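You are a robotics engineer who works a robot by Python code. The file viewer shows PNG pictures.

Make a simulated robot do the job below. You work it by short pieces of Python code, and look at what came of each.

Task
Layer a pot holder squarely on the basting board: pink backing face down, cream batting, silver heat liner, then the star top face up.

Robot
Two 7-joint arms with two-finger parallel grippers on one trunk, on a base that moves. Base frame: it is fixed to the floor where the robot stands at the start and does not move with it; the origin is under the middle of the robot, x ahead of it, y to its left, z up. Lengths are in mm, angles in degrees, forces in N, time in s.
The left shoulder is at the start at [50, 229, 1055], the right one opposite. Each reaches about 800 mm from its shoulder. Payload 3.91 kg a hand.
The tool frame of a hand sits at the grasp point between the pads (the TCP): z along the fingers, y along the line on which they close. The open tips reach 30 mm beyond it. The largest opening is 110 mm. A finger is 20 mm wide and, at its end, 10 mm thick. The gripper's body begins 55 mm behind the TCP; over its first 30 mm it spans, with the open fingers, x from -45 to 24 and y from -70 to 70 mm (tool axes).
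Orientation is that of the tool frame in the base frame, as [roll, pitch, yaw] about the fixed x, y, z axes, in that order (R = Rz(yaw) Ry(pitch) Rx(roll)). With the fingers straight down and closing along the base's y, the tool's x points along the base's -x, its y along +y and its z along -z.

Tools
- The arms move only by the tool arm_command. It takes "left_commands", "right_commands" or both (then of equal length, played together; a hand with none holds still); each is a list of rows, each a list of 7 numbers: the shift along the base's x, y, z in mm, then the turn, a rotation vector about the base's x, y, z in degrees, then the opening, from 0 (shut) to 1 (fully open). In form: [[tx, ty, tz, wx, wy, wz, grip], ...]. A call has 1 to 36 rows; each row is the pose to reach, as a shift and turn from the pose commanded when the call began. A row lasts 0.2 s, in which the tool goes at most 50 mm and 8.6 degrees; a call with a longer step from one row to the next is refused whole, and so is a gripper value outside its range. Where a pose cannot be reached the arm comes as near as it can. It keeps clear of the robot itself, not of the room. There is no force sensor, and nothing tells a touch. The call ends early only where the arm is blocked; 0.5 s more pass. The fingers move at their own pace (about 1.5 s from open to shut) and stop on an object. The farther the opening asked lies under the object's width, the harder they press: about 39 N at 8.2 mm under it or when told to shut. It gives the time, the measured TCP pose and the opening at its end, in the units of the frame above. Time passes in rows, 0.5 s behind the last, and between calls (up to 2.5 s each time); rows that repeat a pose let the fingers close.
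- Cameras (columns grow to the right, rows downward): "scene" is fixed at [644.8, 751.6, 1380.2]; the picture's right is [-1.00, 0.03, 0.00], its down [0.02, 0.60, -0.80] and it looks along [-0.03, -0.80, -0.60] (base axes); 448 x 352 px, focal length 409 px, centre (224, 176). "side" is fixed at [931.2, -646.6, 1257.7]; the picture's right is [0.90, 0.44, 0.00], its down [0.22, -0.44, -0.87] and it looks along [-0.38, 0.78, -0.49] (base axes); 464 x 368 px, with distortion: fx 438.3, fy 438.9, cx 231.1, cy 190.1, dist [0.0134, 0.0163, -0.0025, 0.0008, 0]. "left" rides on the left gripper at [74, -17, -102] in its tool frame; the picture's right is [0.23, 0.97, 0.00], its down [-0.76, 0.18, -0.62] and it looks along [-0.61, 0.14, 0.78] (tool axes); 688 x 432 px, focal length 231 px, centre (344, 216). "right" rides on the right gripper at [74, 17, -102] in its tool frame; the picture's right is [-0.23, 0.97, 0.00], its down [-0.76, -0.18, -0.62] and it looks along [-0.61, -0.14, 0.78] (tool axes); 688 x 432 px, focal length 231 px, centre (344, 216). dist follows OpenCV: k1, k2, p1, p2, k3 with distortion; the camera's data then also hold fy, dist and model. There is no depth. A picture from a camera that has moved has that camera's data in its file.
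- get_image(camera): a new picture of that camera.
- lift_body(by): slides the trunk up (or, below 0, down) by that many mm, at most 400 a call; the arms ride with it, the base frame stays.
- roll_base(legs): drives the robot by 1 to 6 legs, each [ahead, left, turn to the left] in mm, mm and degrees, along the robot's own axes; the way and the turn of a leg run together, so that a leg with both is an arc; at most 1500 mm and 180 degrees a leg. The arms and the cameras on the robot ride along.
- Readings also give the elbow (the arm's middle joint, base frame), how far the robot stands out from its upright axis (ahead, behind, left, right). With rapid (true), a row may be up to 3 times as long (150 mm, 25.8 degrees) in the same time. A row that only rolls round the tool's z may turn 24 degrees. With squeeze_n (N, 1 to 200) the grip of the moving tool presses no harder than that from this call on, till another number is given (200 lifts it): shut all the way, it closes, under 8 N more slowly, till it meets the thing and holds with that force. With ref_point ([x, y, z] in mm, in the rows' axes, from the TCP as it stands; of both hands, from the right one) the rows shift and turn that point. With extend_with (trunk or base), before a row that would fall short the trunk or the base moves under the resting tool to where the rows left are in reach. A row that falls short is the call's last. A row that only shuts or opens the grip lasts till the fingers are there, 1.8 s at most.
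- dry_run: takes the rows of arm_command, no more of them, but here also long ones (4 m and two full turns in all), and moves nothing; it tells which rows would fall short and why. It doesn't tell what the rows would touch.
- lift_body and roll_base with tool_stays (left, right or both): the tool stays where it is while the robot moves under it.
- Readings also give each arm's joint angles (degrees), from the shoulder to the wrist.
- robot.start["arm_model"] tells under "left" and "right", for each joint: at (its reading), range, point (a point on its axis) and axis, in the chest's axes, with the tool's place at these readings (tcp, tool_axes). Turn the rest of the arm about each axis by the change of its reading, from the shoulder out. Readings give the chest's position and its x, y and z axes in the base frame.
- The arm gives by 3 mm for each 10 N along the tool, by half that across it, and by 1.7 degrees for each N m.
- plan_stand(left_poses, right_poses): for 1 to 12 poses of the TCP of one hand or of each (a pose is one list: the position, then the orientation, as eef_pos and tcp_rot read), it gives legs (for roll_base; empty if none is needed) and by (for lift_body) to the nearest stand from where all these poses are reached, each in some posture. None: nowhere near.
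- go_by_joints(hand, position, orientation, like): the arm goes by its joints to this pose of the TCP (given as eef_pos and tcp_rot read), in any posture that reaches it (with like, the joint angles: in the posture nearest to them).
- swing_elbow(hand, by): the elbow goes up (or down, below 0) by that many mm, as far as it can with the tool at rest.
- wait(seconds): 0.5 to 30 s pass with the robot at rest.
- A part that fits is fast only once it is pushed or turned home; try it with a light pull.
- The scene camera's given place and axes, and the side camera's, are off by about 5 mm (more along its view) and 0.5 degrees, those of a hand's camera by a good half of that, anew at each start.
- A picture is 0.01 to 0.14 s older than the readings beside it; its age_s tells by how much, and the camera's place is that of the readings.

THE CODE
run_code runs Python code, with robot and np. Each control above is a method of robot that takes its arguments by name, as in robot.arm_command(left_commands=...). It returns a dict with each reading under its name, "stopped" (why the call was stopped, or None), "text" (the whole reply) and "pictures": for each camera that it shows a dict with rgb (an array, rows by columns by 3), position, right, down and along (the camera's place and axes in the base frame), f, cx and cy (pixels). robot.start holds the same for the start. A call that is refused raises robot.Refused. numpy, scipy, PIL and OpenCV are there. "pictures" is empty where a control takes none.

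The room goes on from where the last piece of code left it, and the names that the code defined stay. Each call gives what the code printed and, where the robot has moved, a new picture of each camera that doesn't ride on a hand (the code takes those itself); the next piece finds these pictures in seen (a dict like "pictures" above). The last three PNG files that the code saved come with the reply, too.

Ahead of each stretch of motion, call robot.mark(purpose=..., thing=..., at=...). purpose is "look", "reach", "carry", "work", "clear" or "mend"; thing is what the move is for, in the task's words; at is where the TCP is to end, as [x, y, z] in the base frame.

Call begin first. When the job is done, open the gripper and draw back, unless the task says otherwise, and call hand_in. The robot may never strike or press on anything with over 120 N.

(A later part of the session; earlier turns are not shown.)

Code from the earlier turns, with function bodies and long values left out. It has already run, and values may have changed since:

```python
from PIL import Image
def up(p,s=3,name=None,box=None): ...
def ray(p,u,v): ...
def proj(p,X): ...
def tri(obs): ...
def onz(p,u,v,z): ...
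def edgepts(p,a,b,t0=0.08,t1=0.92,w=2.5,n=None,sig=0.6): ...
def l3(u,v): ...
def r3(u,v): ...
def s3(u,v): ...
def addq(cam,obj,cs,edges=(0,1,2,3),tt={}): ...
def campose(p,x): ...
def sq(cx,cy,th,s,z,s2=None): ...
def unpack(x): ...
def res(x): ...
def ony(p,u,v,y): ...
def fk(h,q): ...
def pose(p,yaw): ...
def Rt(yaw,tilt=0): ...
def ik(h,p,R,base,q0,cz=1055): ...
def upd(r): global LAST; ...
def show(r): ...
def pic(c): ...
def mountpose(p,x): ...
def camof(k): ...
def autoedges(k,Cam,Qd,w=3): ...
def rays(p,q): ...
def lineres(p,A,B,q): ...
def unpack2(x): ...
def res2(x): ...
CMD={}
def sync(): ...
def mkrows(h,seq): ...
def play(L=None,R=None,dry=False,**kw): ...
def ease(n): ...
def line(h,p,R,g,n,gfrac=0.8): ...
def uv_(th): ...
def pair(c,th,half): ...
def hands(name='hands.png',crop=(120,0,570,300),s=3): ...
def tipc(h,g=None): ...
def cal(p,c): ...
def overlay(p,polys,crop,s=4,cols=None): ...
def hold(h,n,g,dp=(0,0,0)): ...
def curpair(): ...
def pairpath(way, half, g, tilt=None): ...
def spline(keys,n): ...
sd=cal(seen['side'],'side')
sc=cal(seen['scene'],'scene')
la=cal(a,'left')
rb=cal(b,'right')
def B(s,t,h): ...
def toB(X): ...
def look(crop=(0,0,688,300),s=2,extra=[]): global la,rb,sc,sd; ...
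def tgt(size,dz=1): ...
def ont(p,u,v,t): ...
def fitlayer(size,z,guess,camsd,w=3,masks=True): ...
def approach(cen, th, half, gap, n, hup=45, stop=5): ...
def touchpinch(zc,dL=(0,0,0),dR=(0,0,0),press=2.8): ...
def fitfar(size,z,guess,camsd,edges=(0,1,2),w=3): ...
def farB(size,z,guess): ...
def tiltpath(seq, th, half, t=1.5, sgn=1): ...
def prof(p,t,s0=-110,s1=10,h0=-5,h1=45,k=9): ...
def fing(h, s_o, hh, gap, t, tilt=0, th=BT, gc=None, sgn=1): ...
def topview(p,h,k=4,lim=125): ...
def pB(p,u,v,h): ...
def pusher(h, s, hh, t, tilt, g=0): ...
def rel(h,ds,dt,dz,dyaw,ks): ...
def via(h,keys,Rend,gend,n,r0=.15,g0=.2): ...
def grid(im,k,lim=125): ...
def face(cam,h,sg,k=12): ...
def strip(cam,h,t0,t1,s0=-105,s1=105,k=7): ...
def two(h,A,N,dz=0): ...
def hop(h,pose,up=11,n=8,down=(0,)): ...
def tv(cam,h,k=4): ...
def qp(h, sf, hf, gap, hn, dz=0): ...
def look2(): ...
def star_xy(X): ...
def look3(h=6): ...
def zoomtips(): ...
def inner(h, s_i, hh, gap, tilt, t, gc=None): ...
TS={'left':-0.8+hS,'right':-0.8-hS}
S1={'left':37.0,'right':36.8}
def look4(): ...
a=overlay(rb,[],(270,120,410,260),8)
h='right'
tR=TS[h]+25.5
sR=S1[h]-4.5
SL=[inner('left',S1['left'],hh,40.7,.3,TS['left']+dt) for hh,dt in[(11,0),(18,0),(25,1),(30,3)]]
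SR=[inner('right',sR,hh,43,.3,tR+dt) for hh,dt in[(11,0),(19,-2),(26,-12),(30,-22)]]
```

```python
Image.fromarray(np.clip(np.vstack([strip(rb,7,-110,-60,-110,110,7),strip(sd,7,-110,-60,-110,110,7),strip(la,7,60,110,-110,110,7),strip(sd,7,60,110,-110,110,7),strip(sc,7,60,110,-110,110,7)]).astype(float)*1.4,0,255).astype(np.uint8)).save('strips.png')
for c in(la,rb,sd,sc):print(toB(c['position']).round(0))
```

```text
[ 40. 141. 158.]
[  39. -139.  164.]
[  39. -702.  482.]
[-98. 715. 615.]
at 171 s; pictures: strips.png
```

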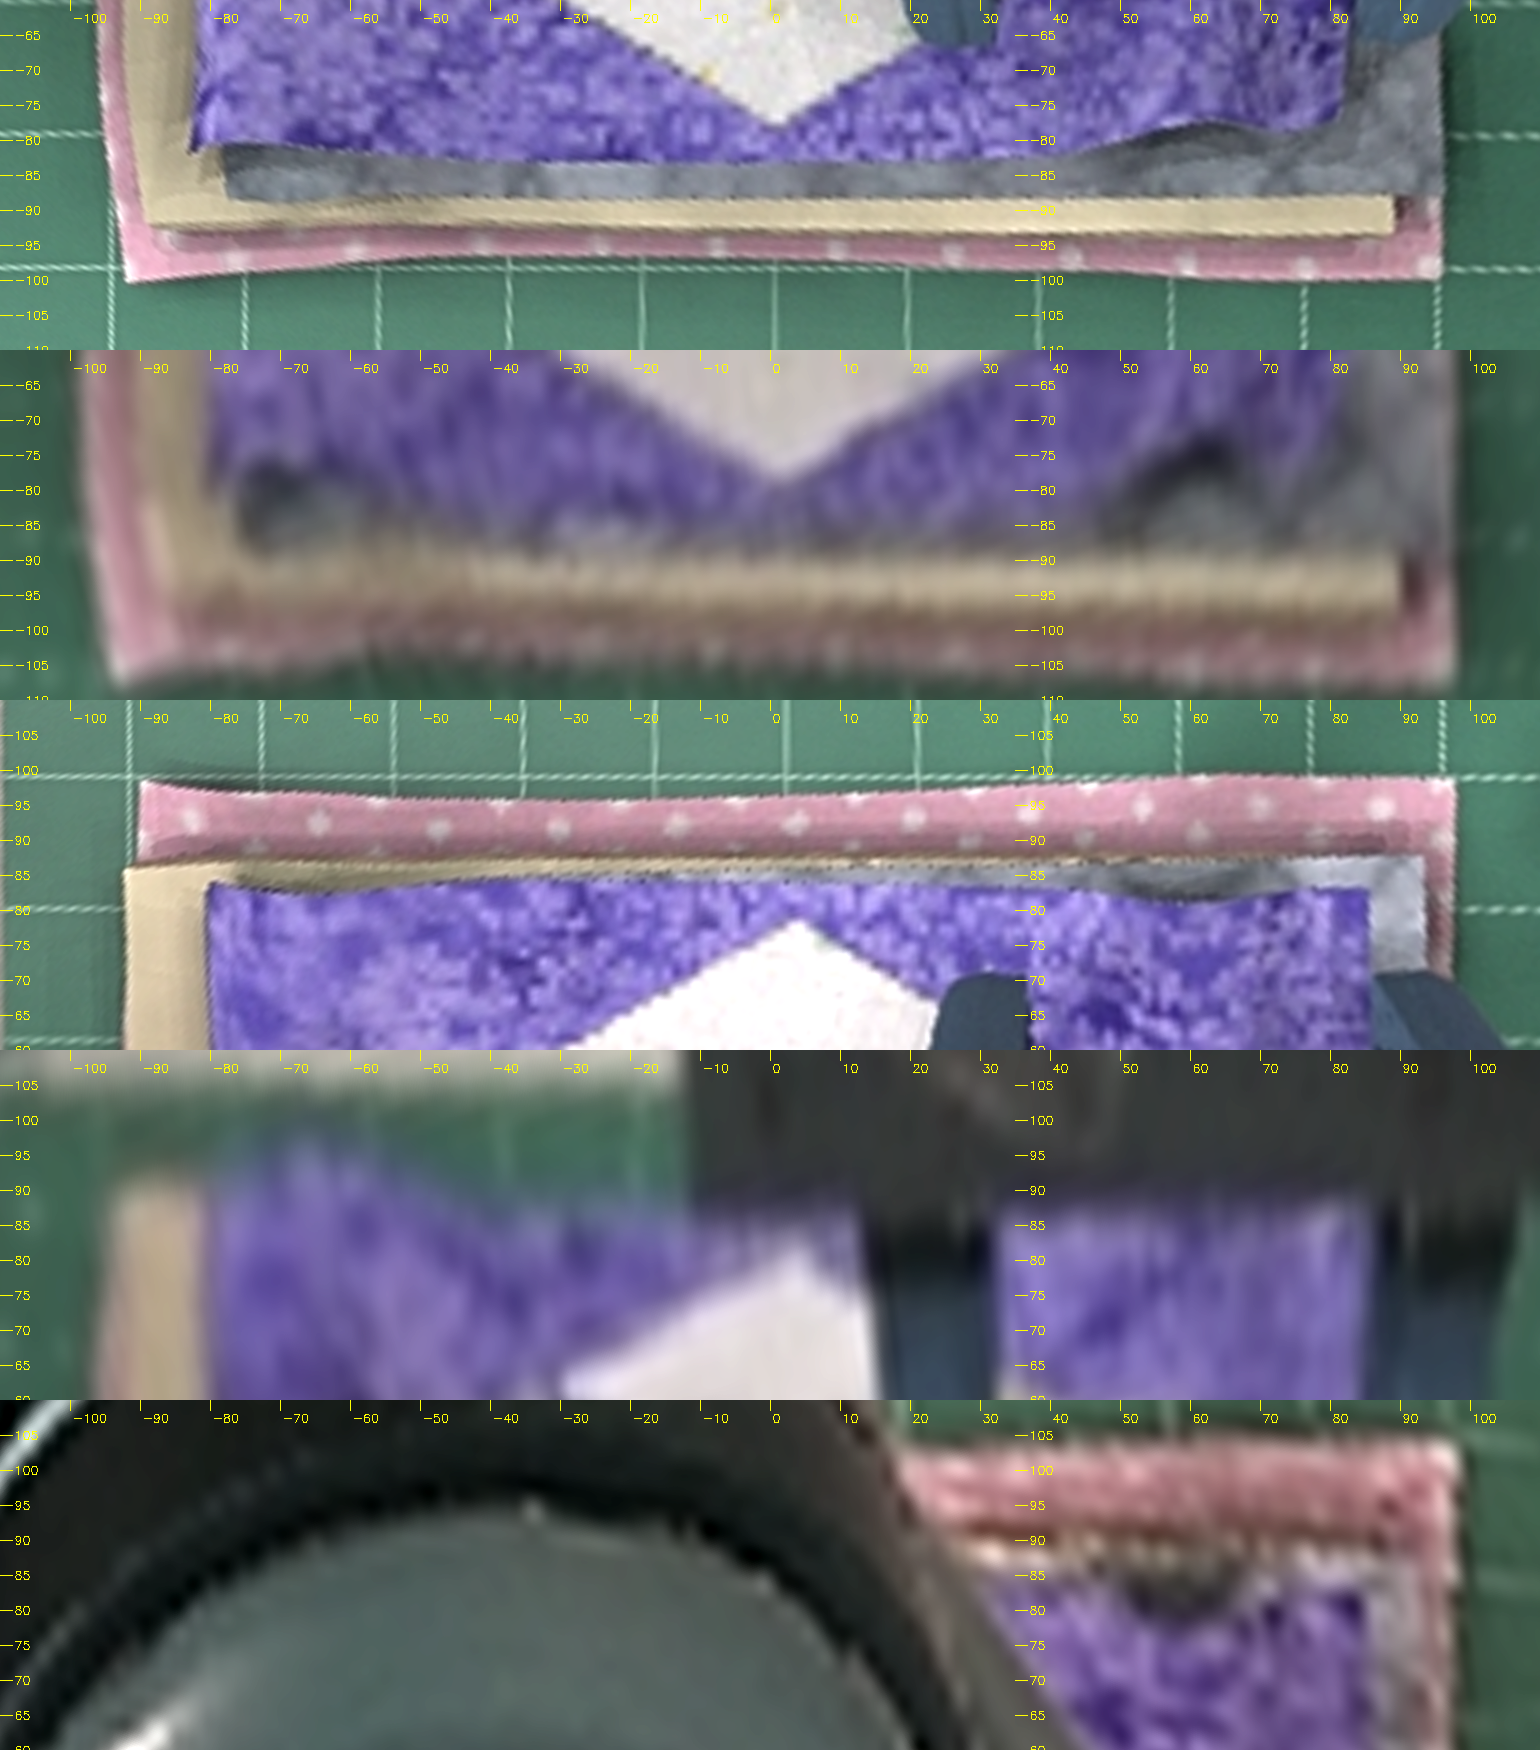

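```python
S={}
for h,sg in(('left',1),('right',-1)):
    c=CMD[h]['p']
    S[h]=via(h,[c+[-8,sg*6,35],c+[-70,sg*50,95],c+[-190,sg*120,125]],CMD[h]['R'],1.0,12,g0=0.05)
print(play(S['left'],S['right'],dry=True)[:200])
robot.mark(purpose='clear',thing='pot holder',at=list(map(float,S['right'][-1][0])))
r=play(S['left'],S['right']);show(r)
look(crop=(0,0,688,432),s=2)
Image.fromarray(np.hstack([tv(sd,5),tv(sc,5)])).save('tv.png')
Image.fromarray(overlay(sd,[],(240,160,440,320),6)).save('side.png')
Image.fromarray(np.vstack([overlay(p,[],(0,0,688,432),1) for p in(la,rb)])).save('hands.png')
```

```text
every row is in reach
left err [-0.4 -1.6  0.2] [-0.1  0.1  0.1] gap 109.6 at [678.1 252.8 954.3]
right err [ 1.2 -0.5 -0.2] [ 0.1 -0.1 -0. ] gap 110.0 at [ 690.2 -127.3  953.9]
stopped None t 173.6 base [377.5, 51.0, 1.2] chest [377.9, 53.7, 1053.9]
left [678.1, 252.8, 954.3] [179.8, 0.1, 96.2] 109.6 [96.7, 56.8, -76.0, 134.6, 106.4, -101.1, -5.4] [597.7, 535.0, 1080.5]
right [690.2, -127.3, 953.9] [-179.6, 0.1, -83.9] 110.0 [96.0, 55.7, -75.5, 134.0, 105.9, -101.1, -14.5] [629.7, -415.5, 1081.2]
at 174 s; pictures: scene, side, tv.png, side.png, hands.png
```

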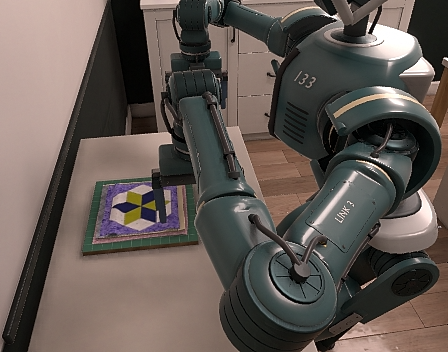

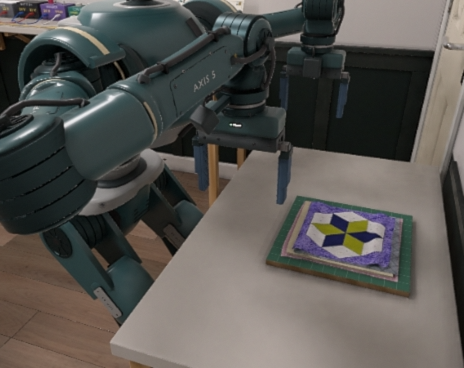

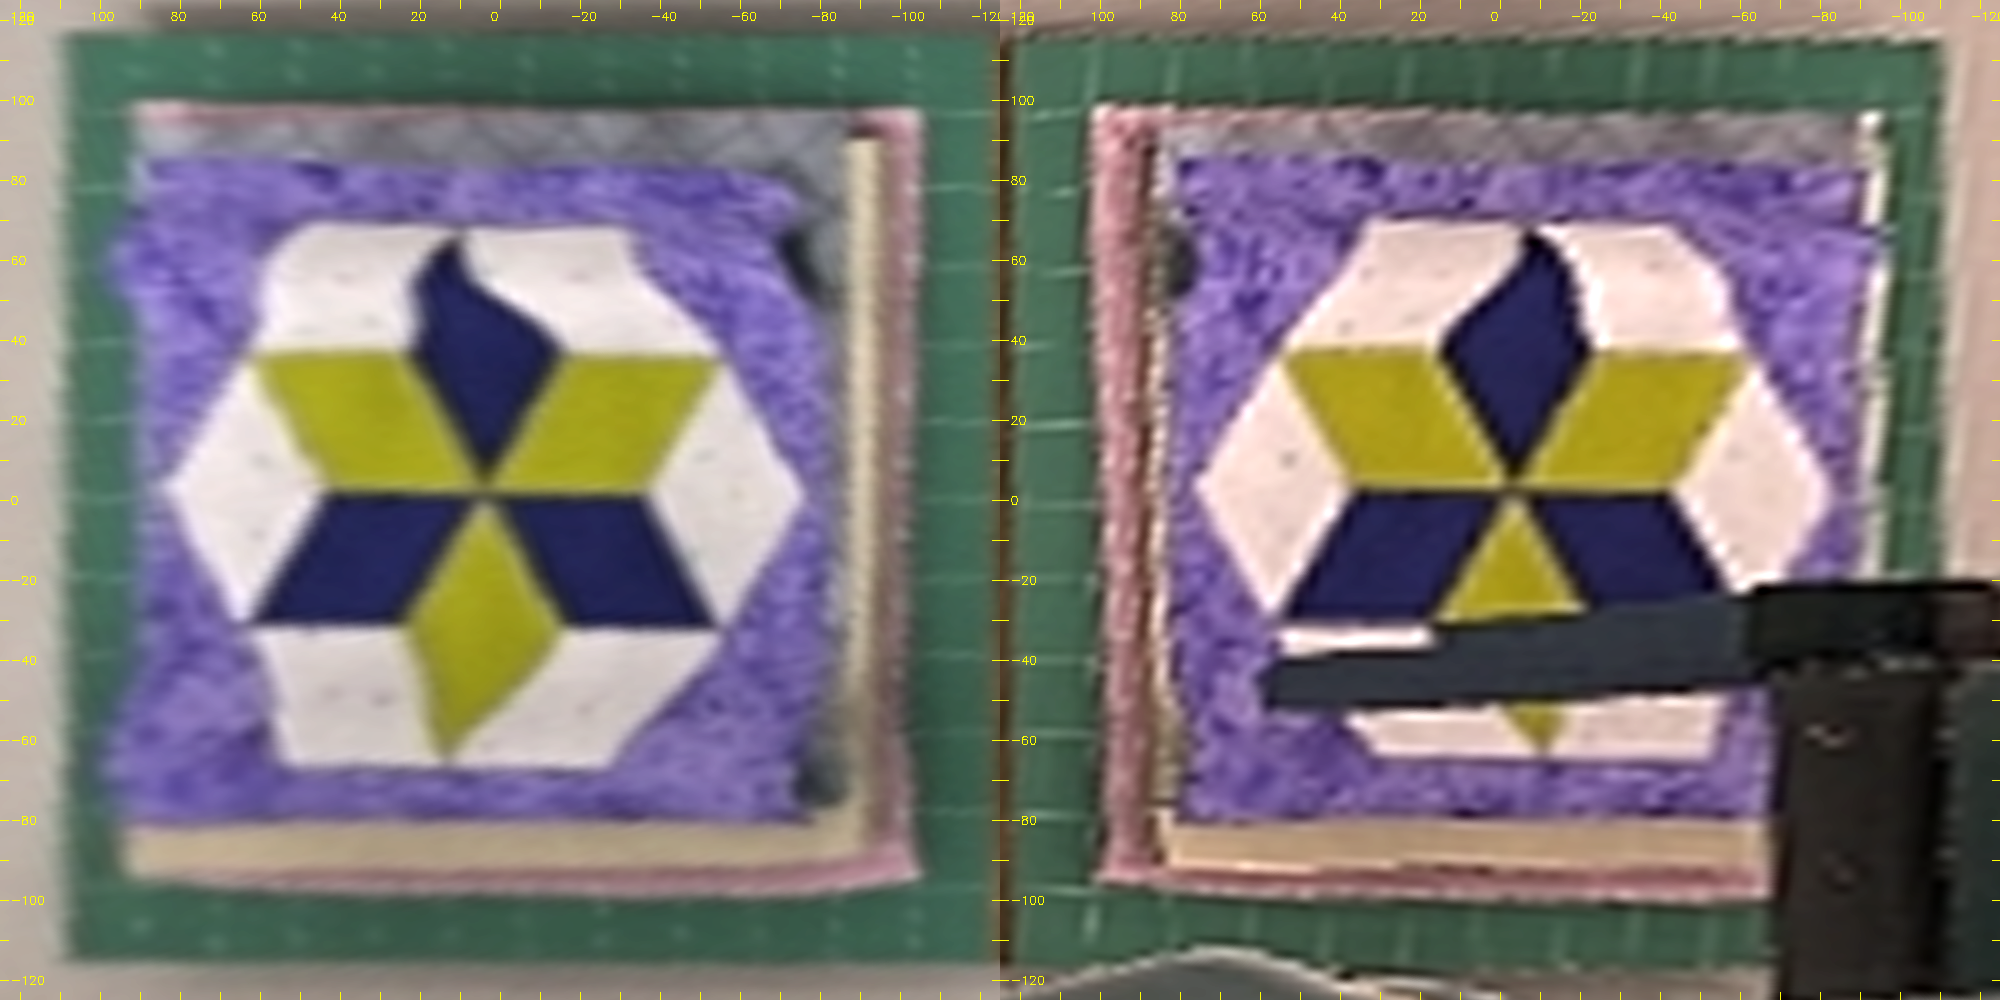

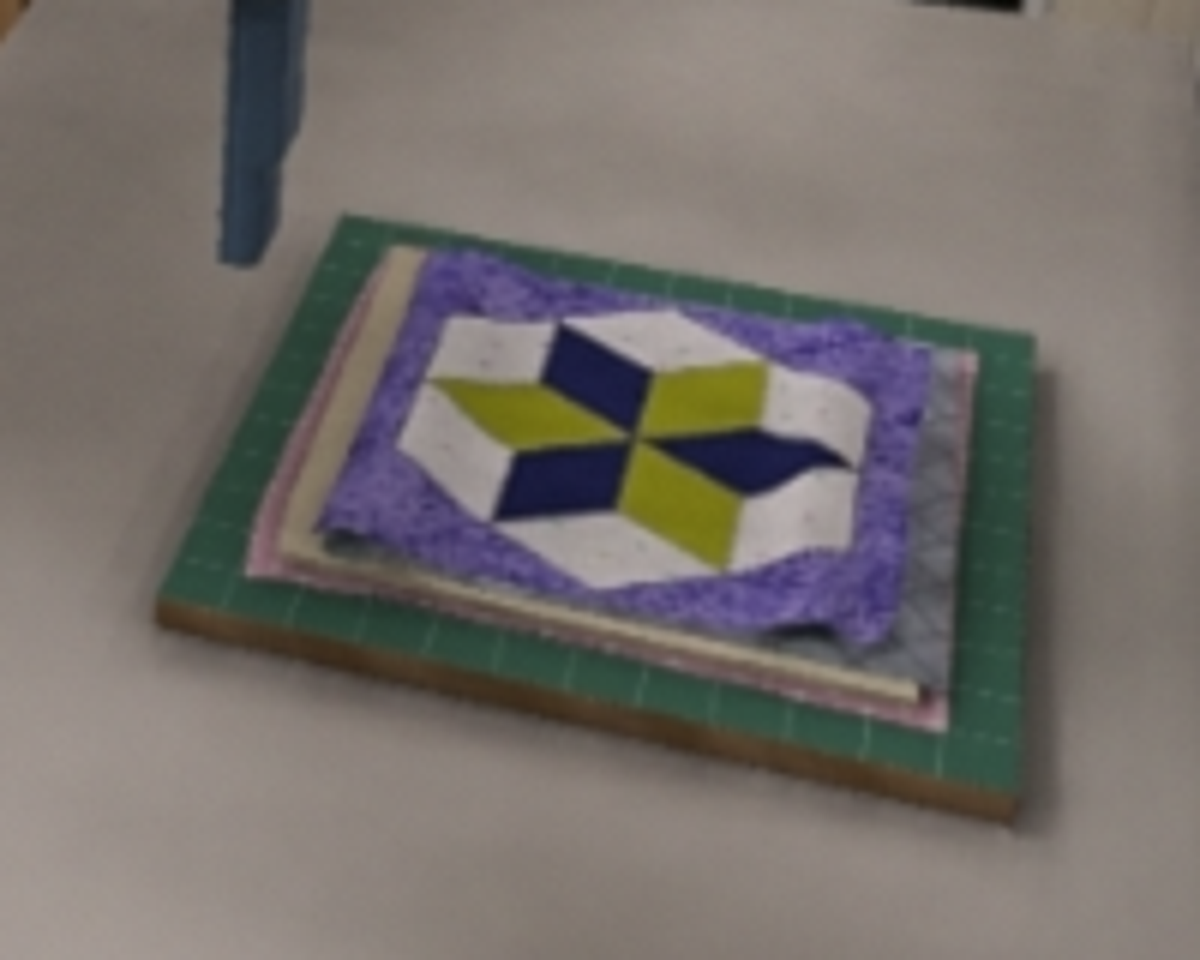

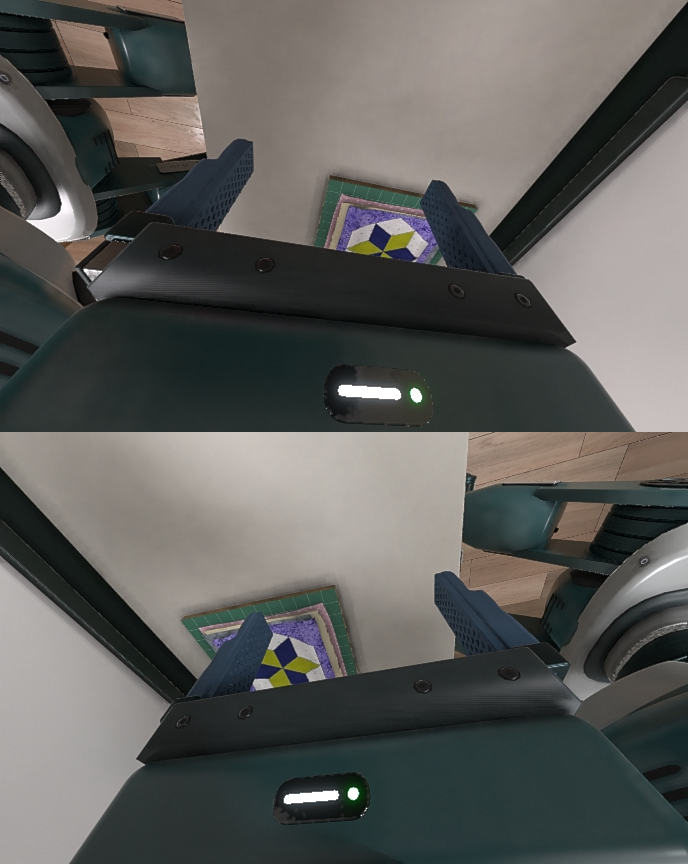

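Request:
hand_in()

```text
Handed in.
```

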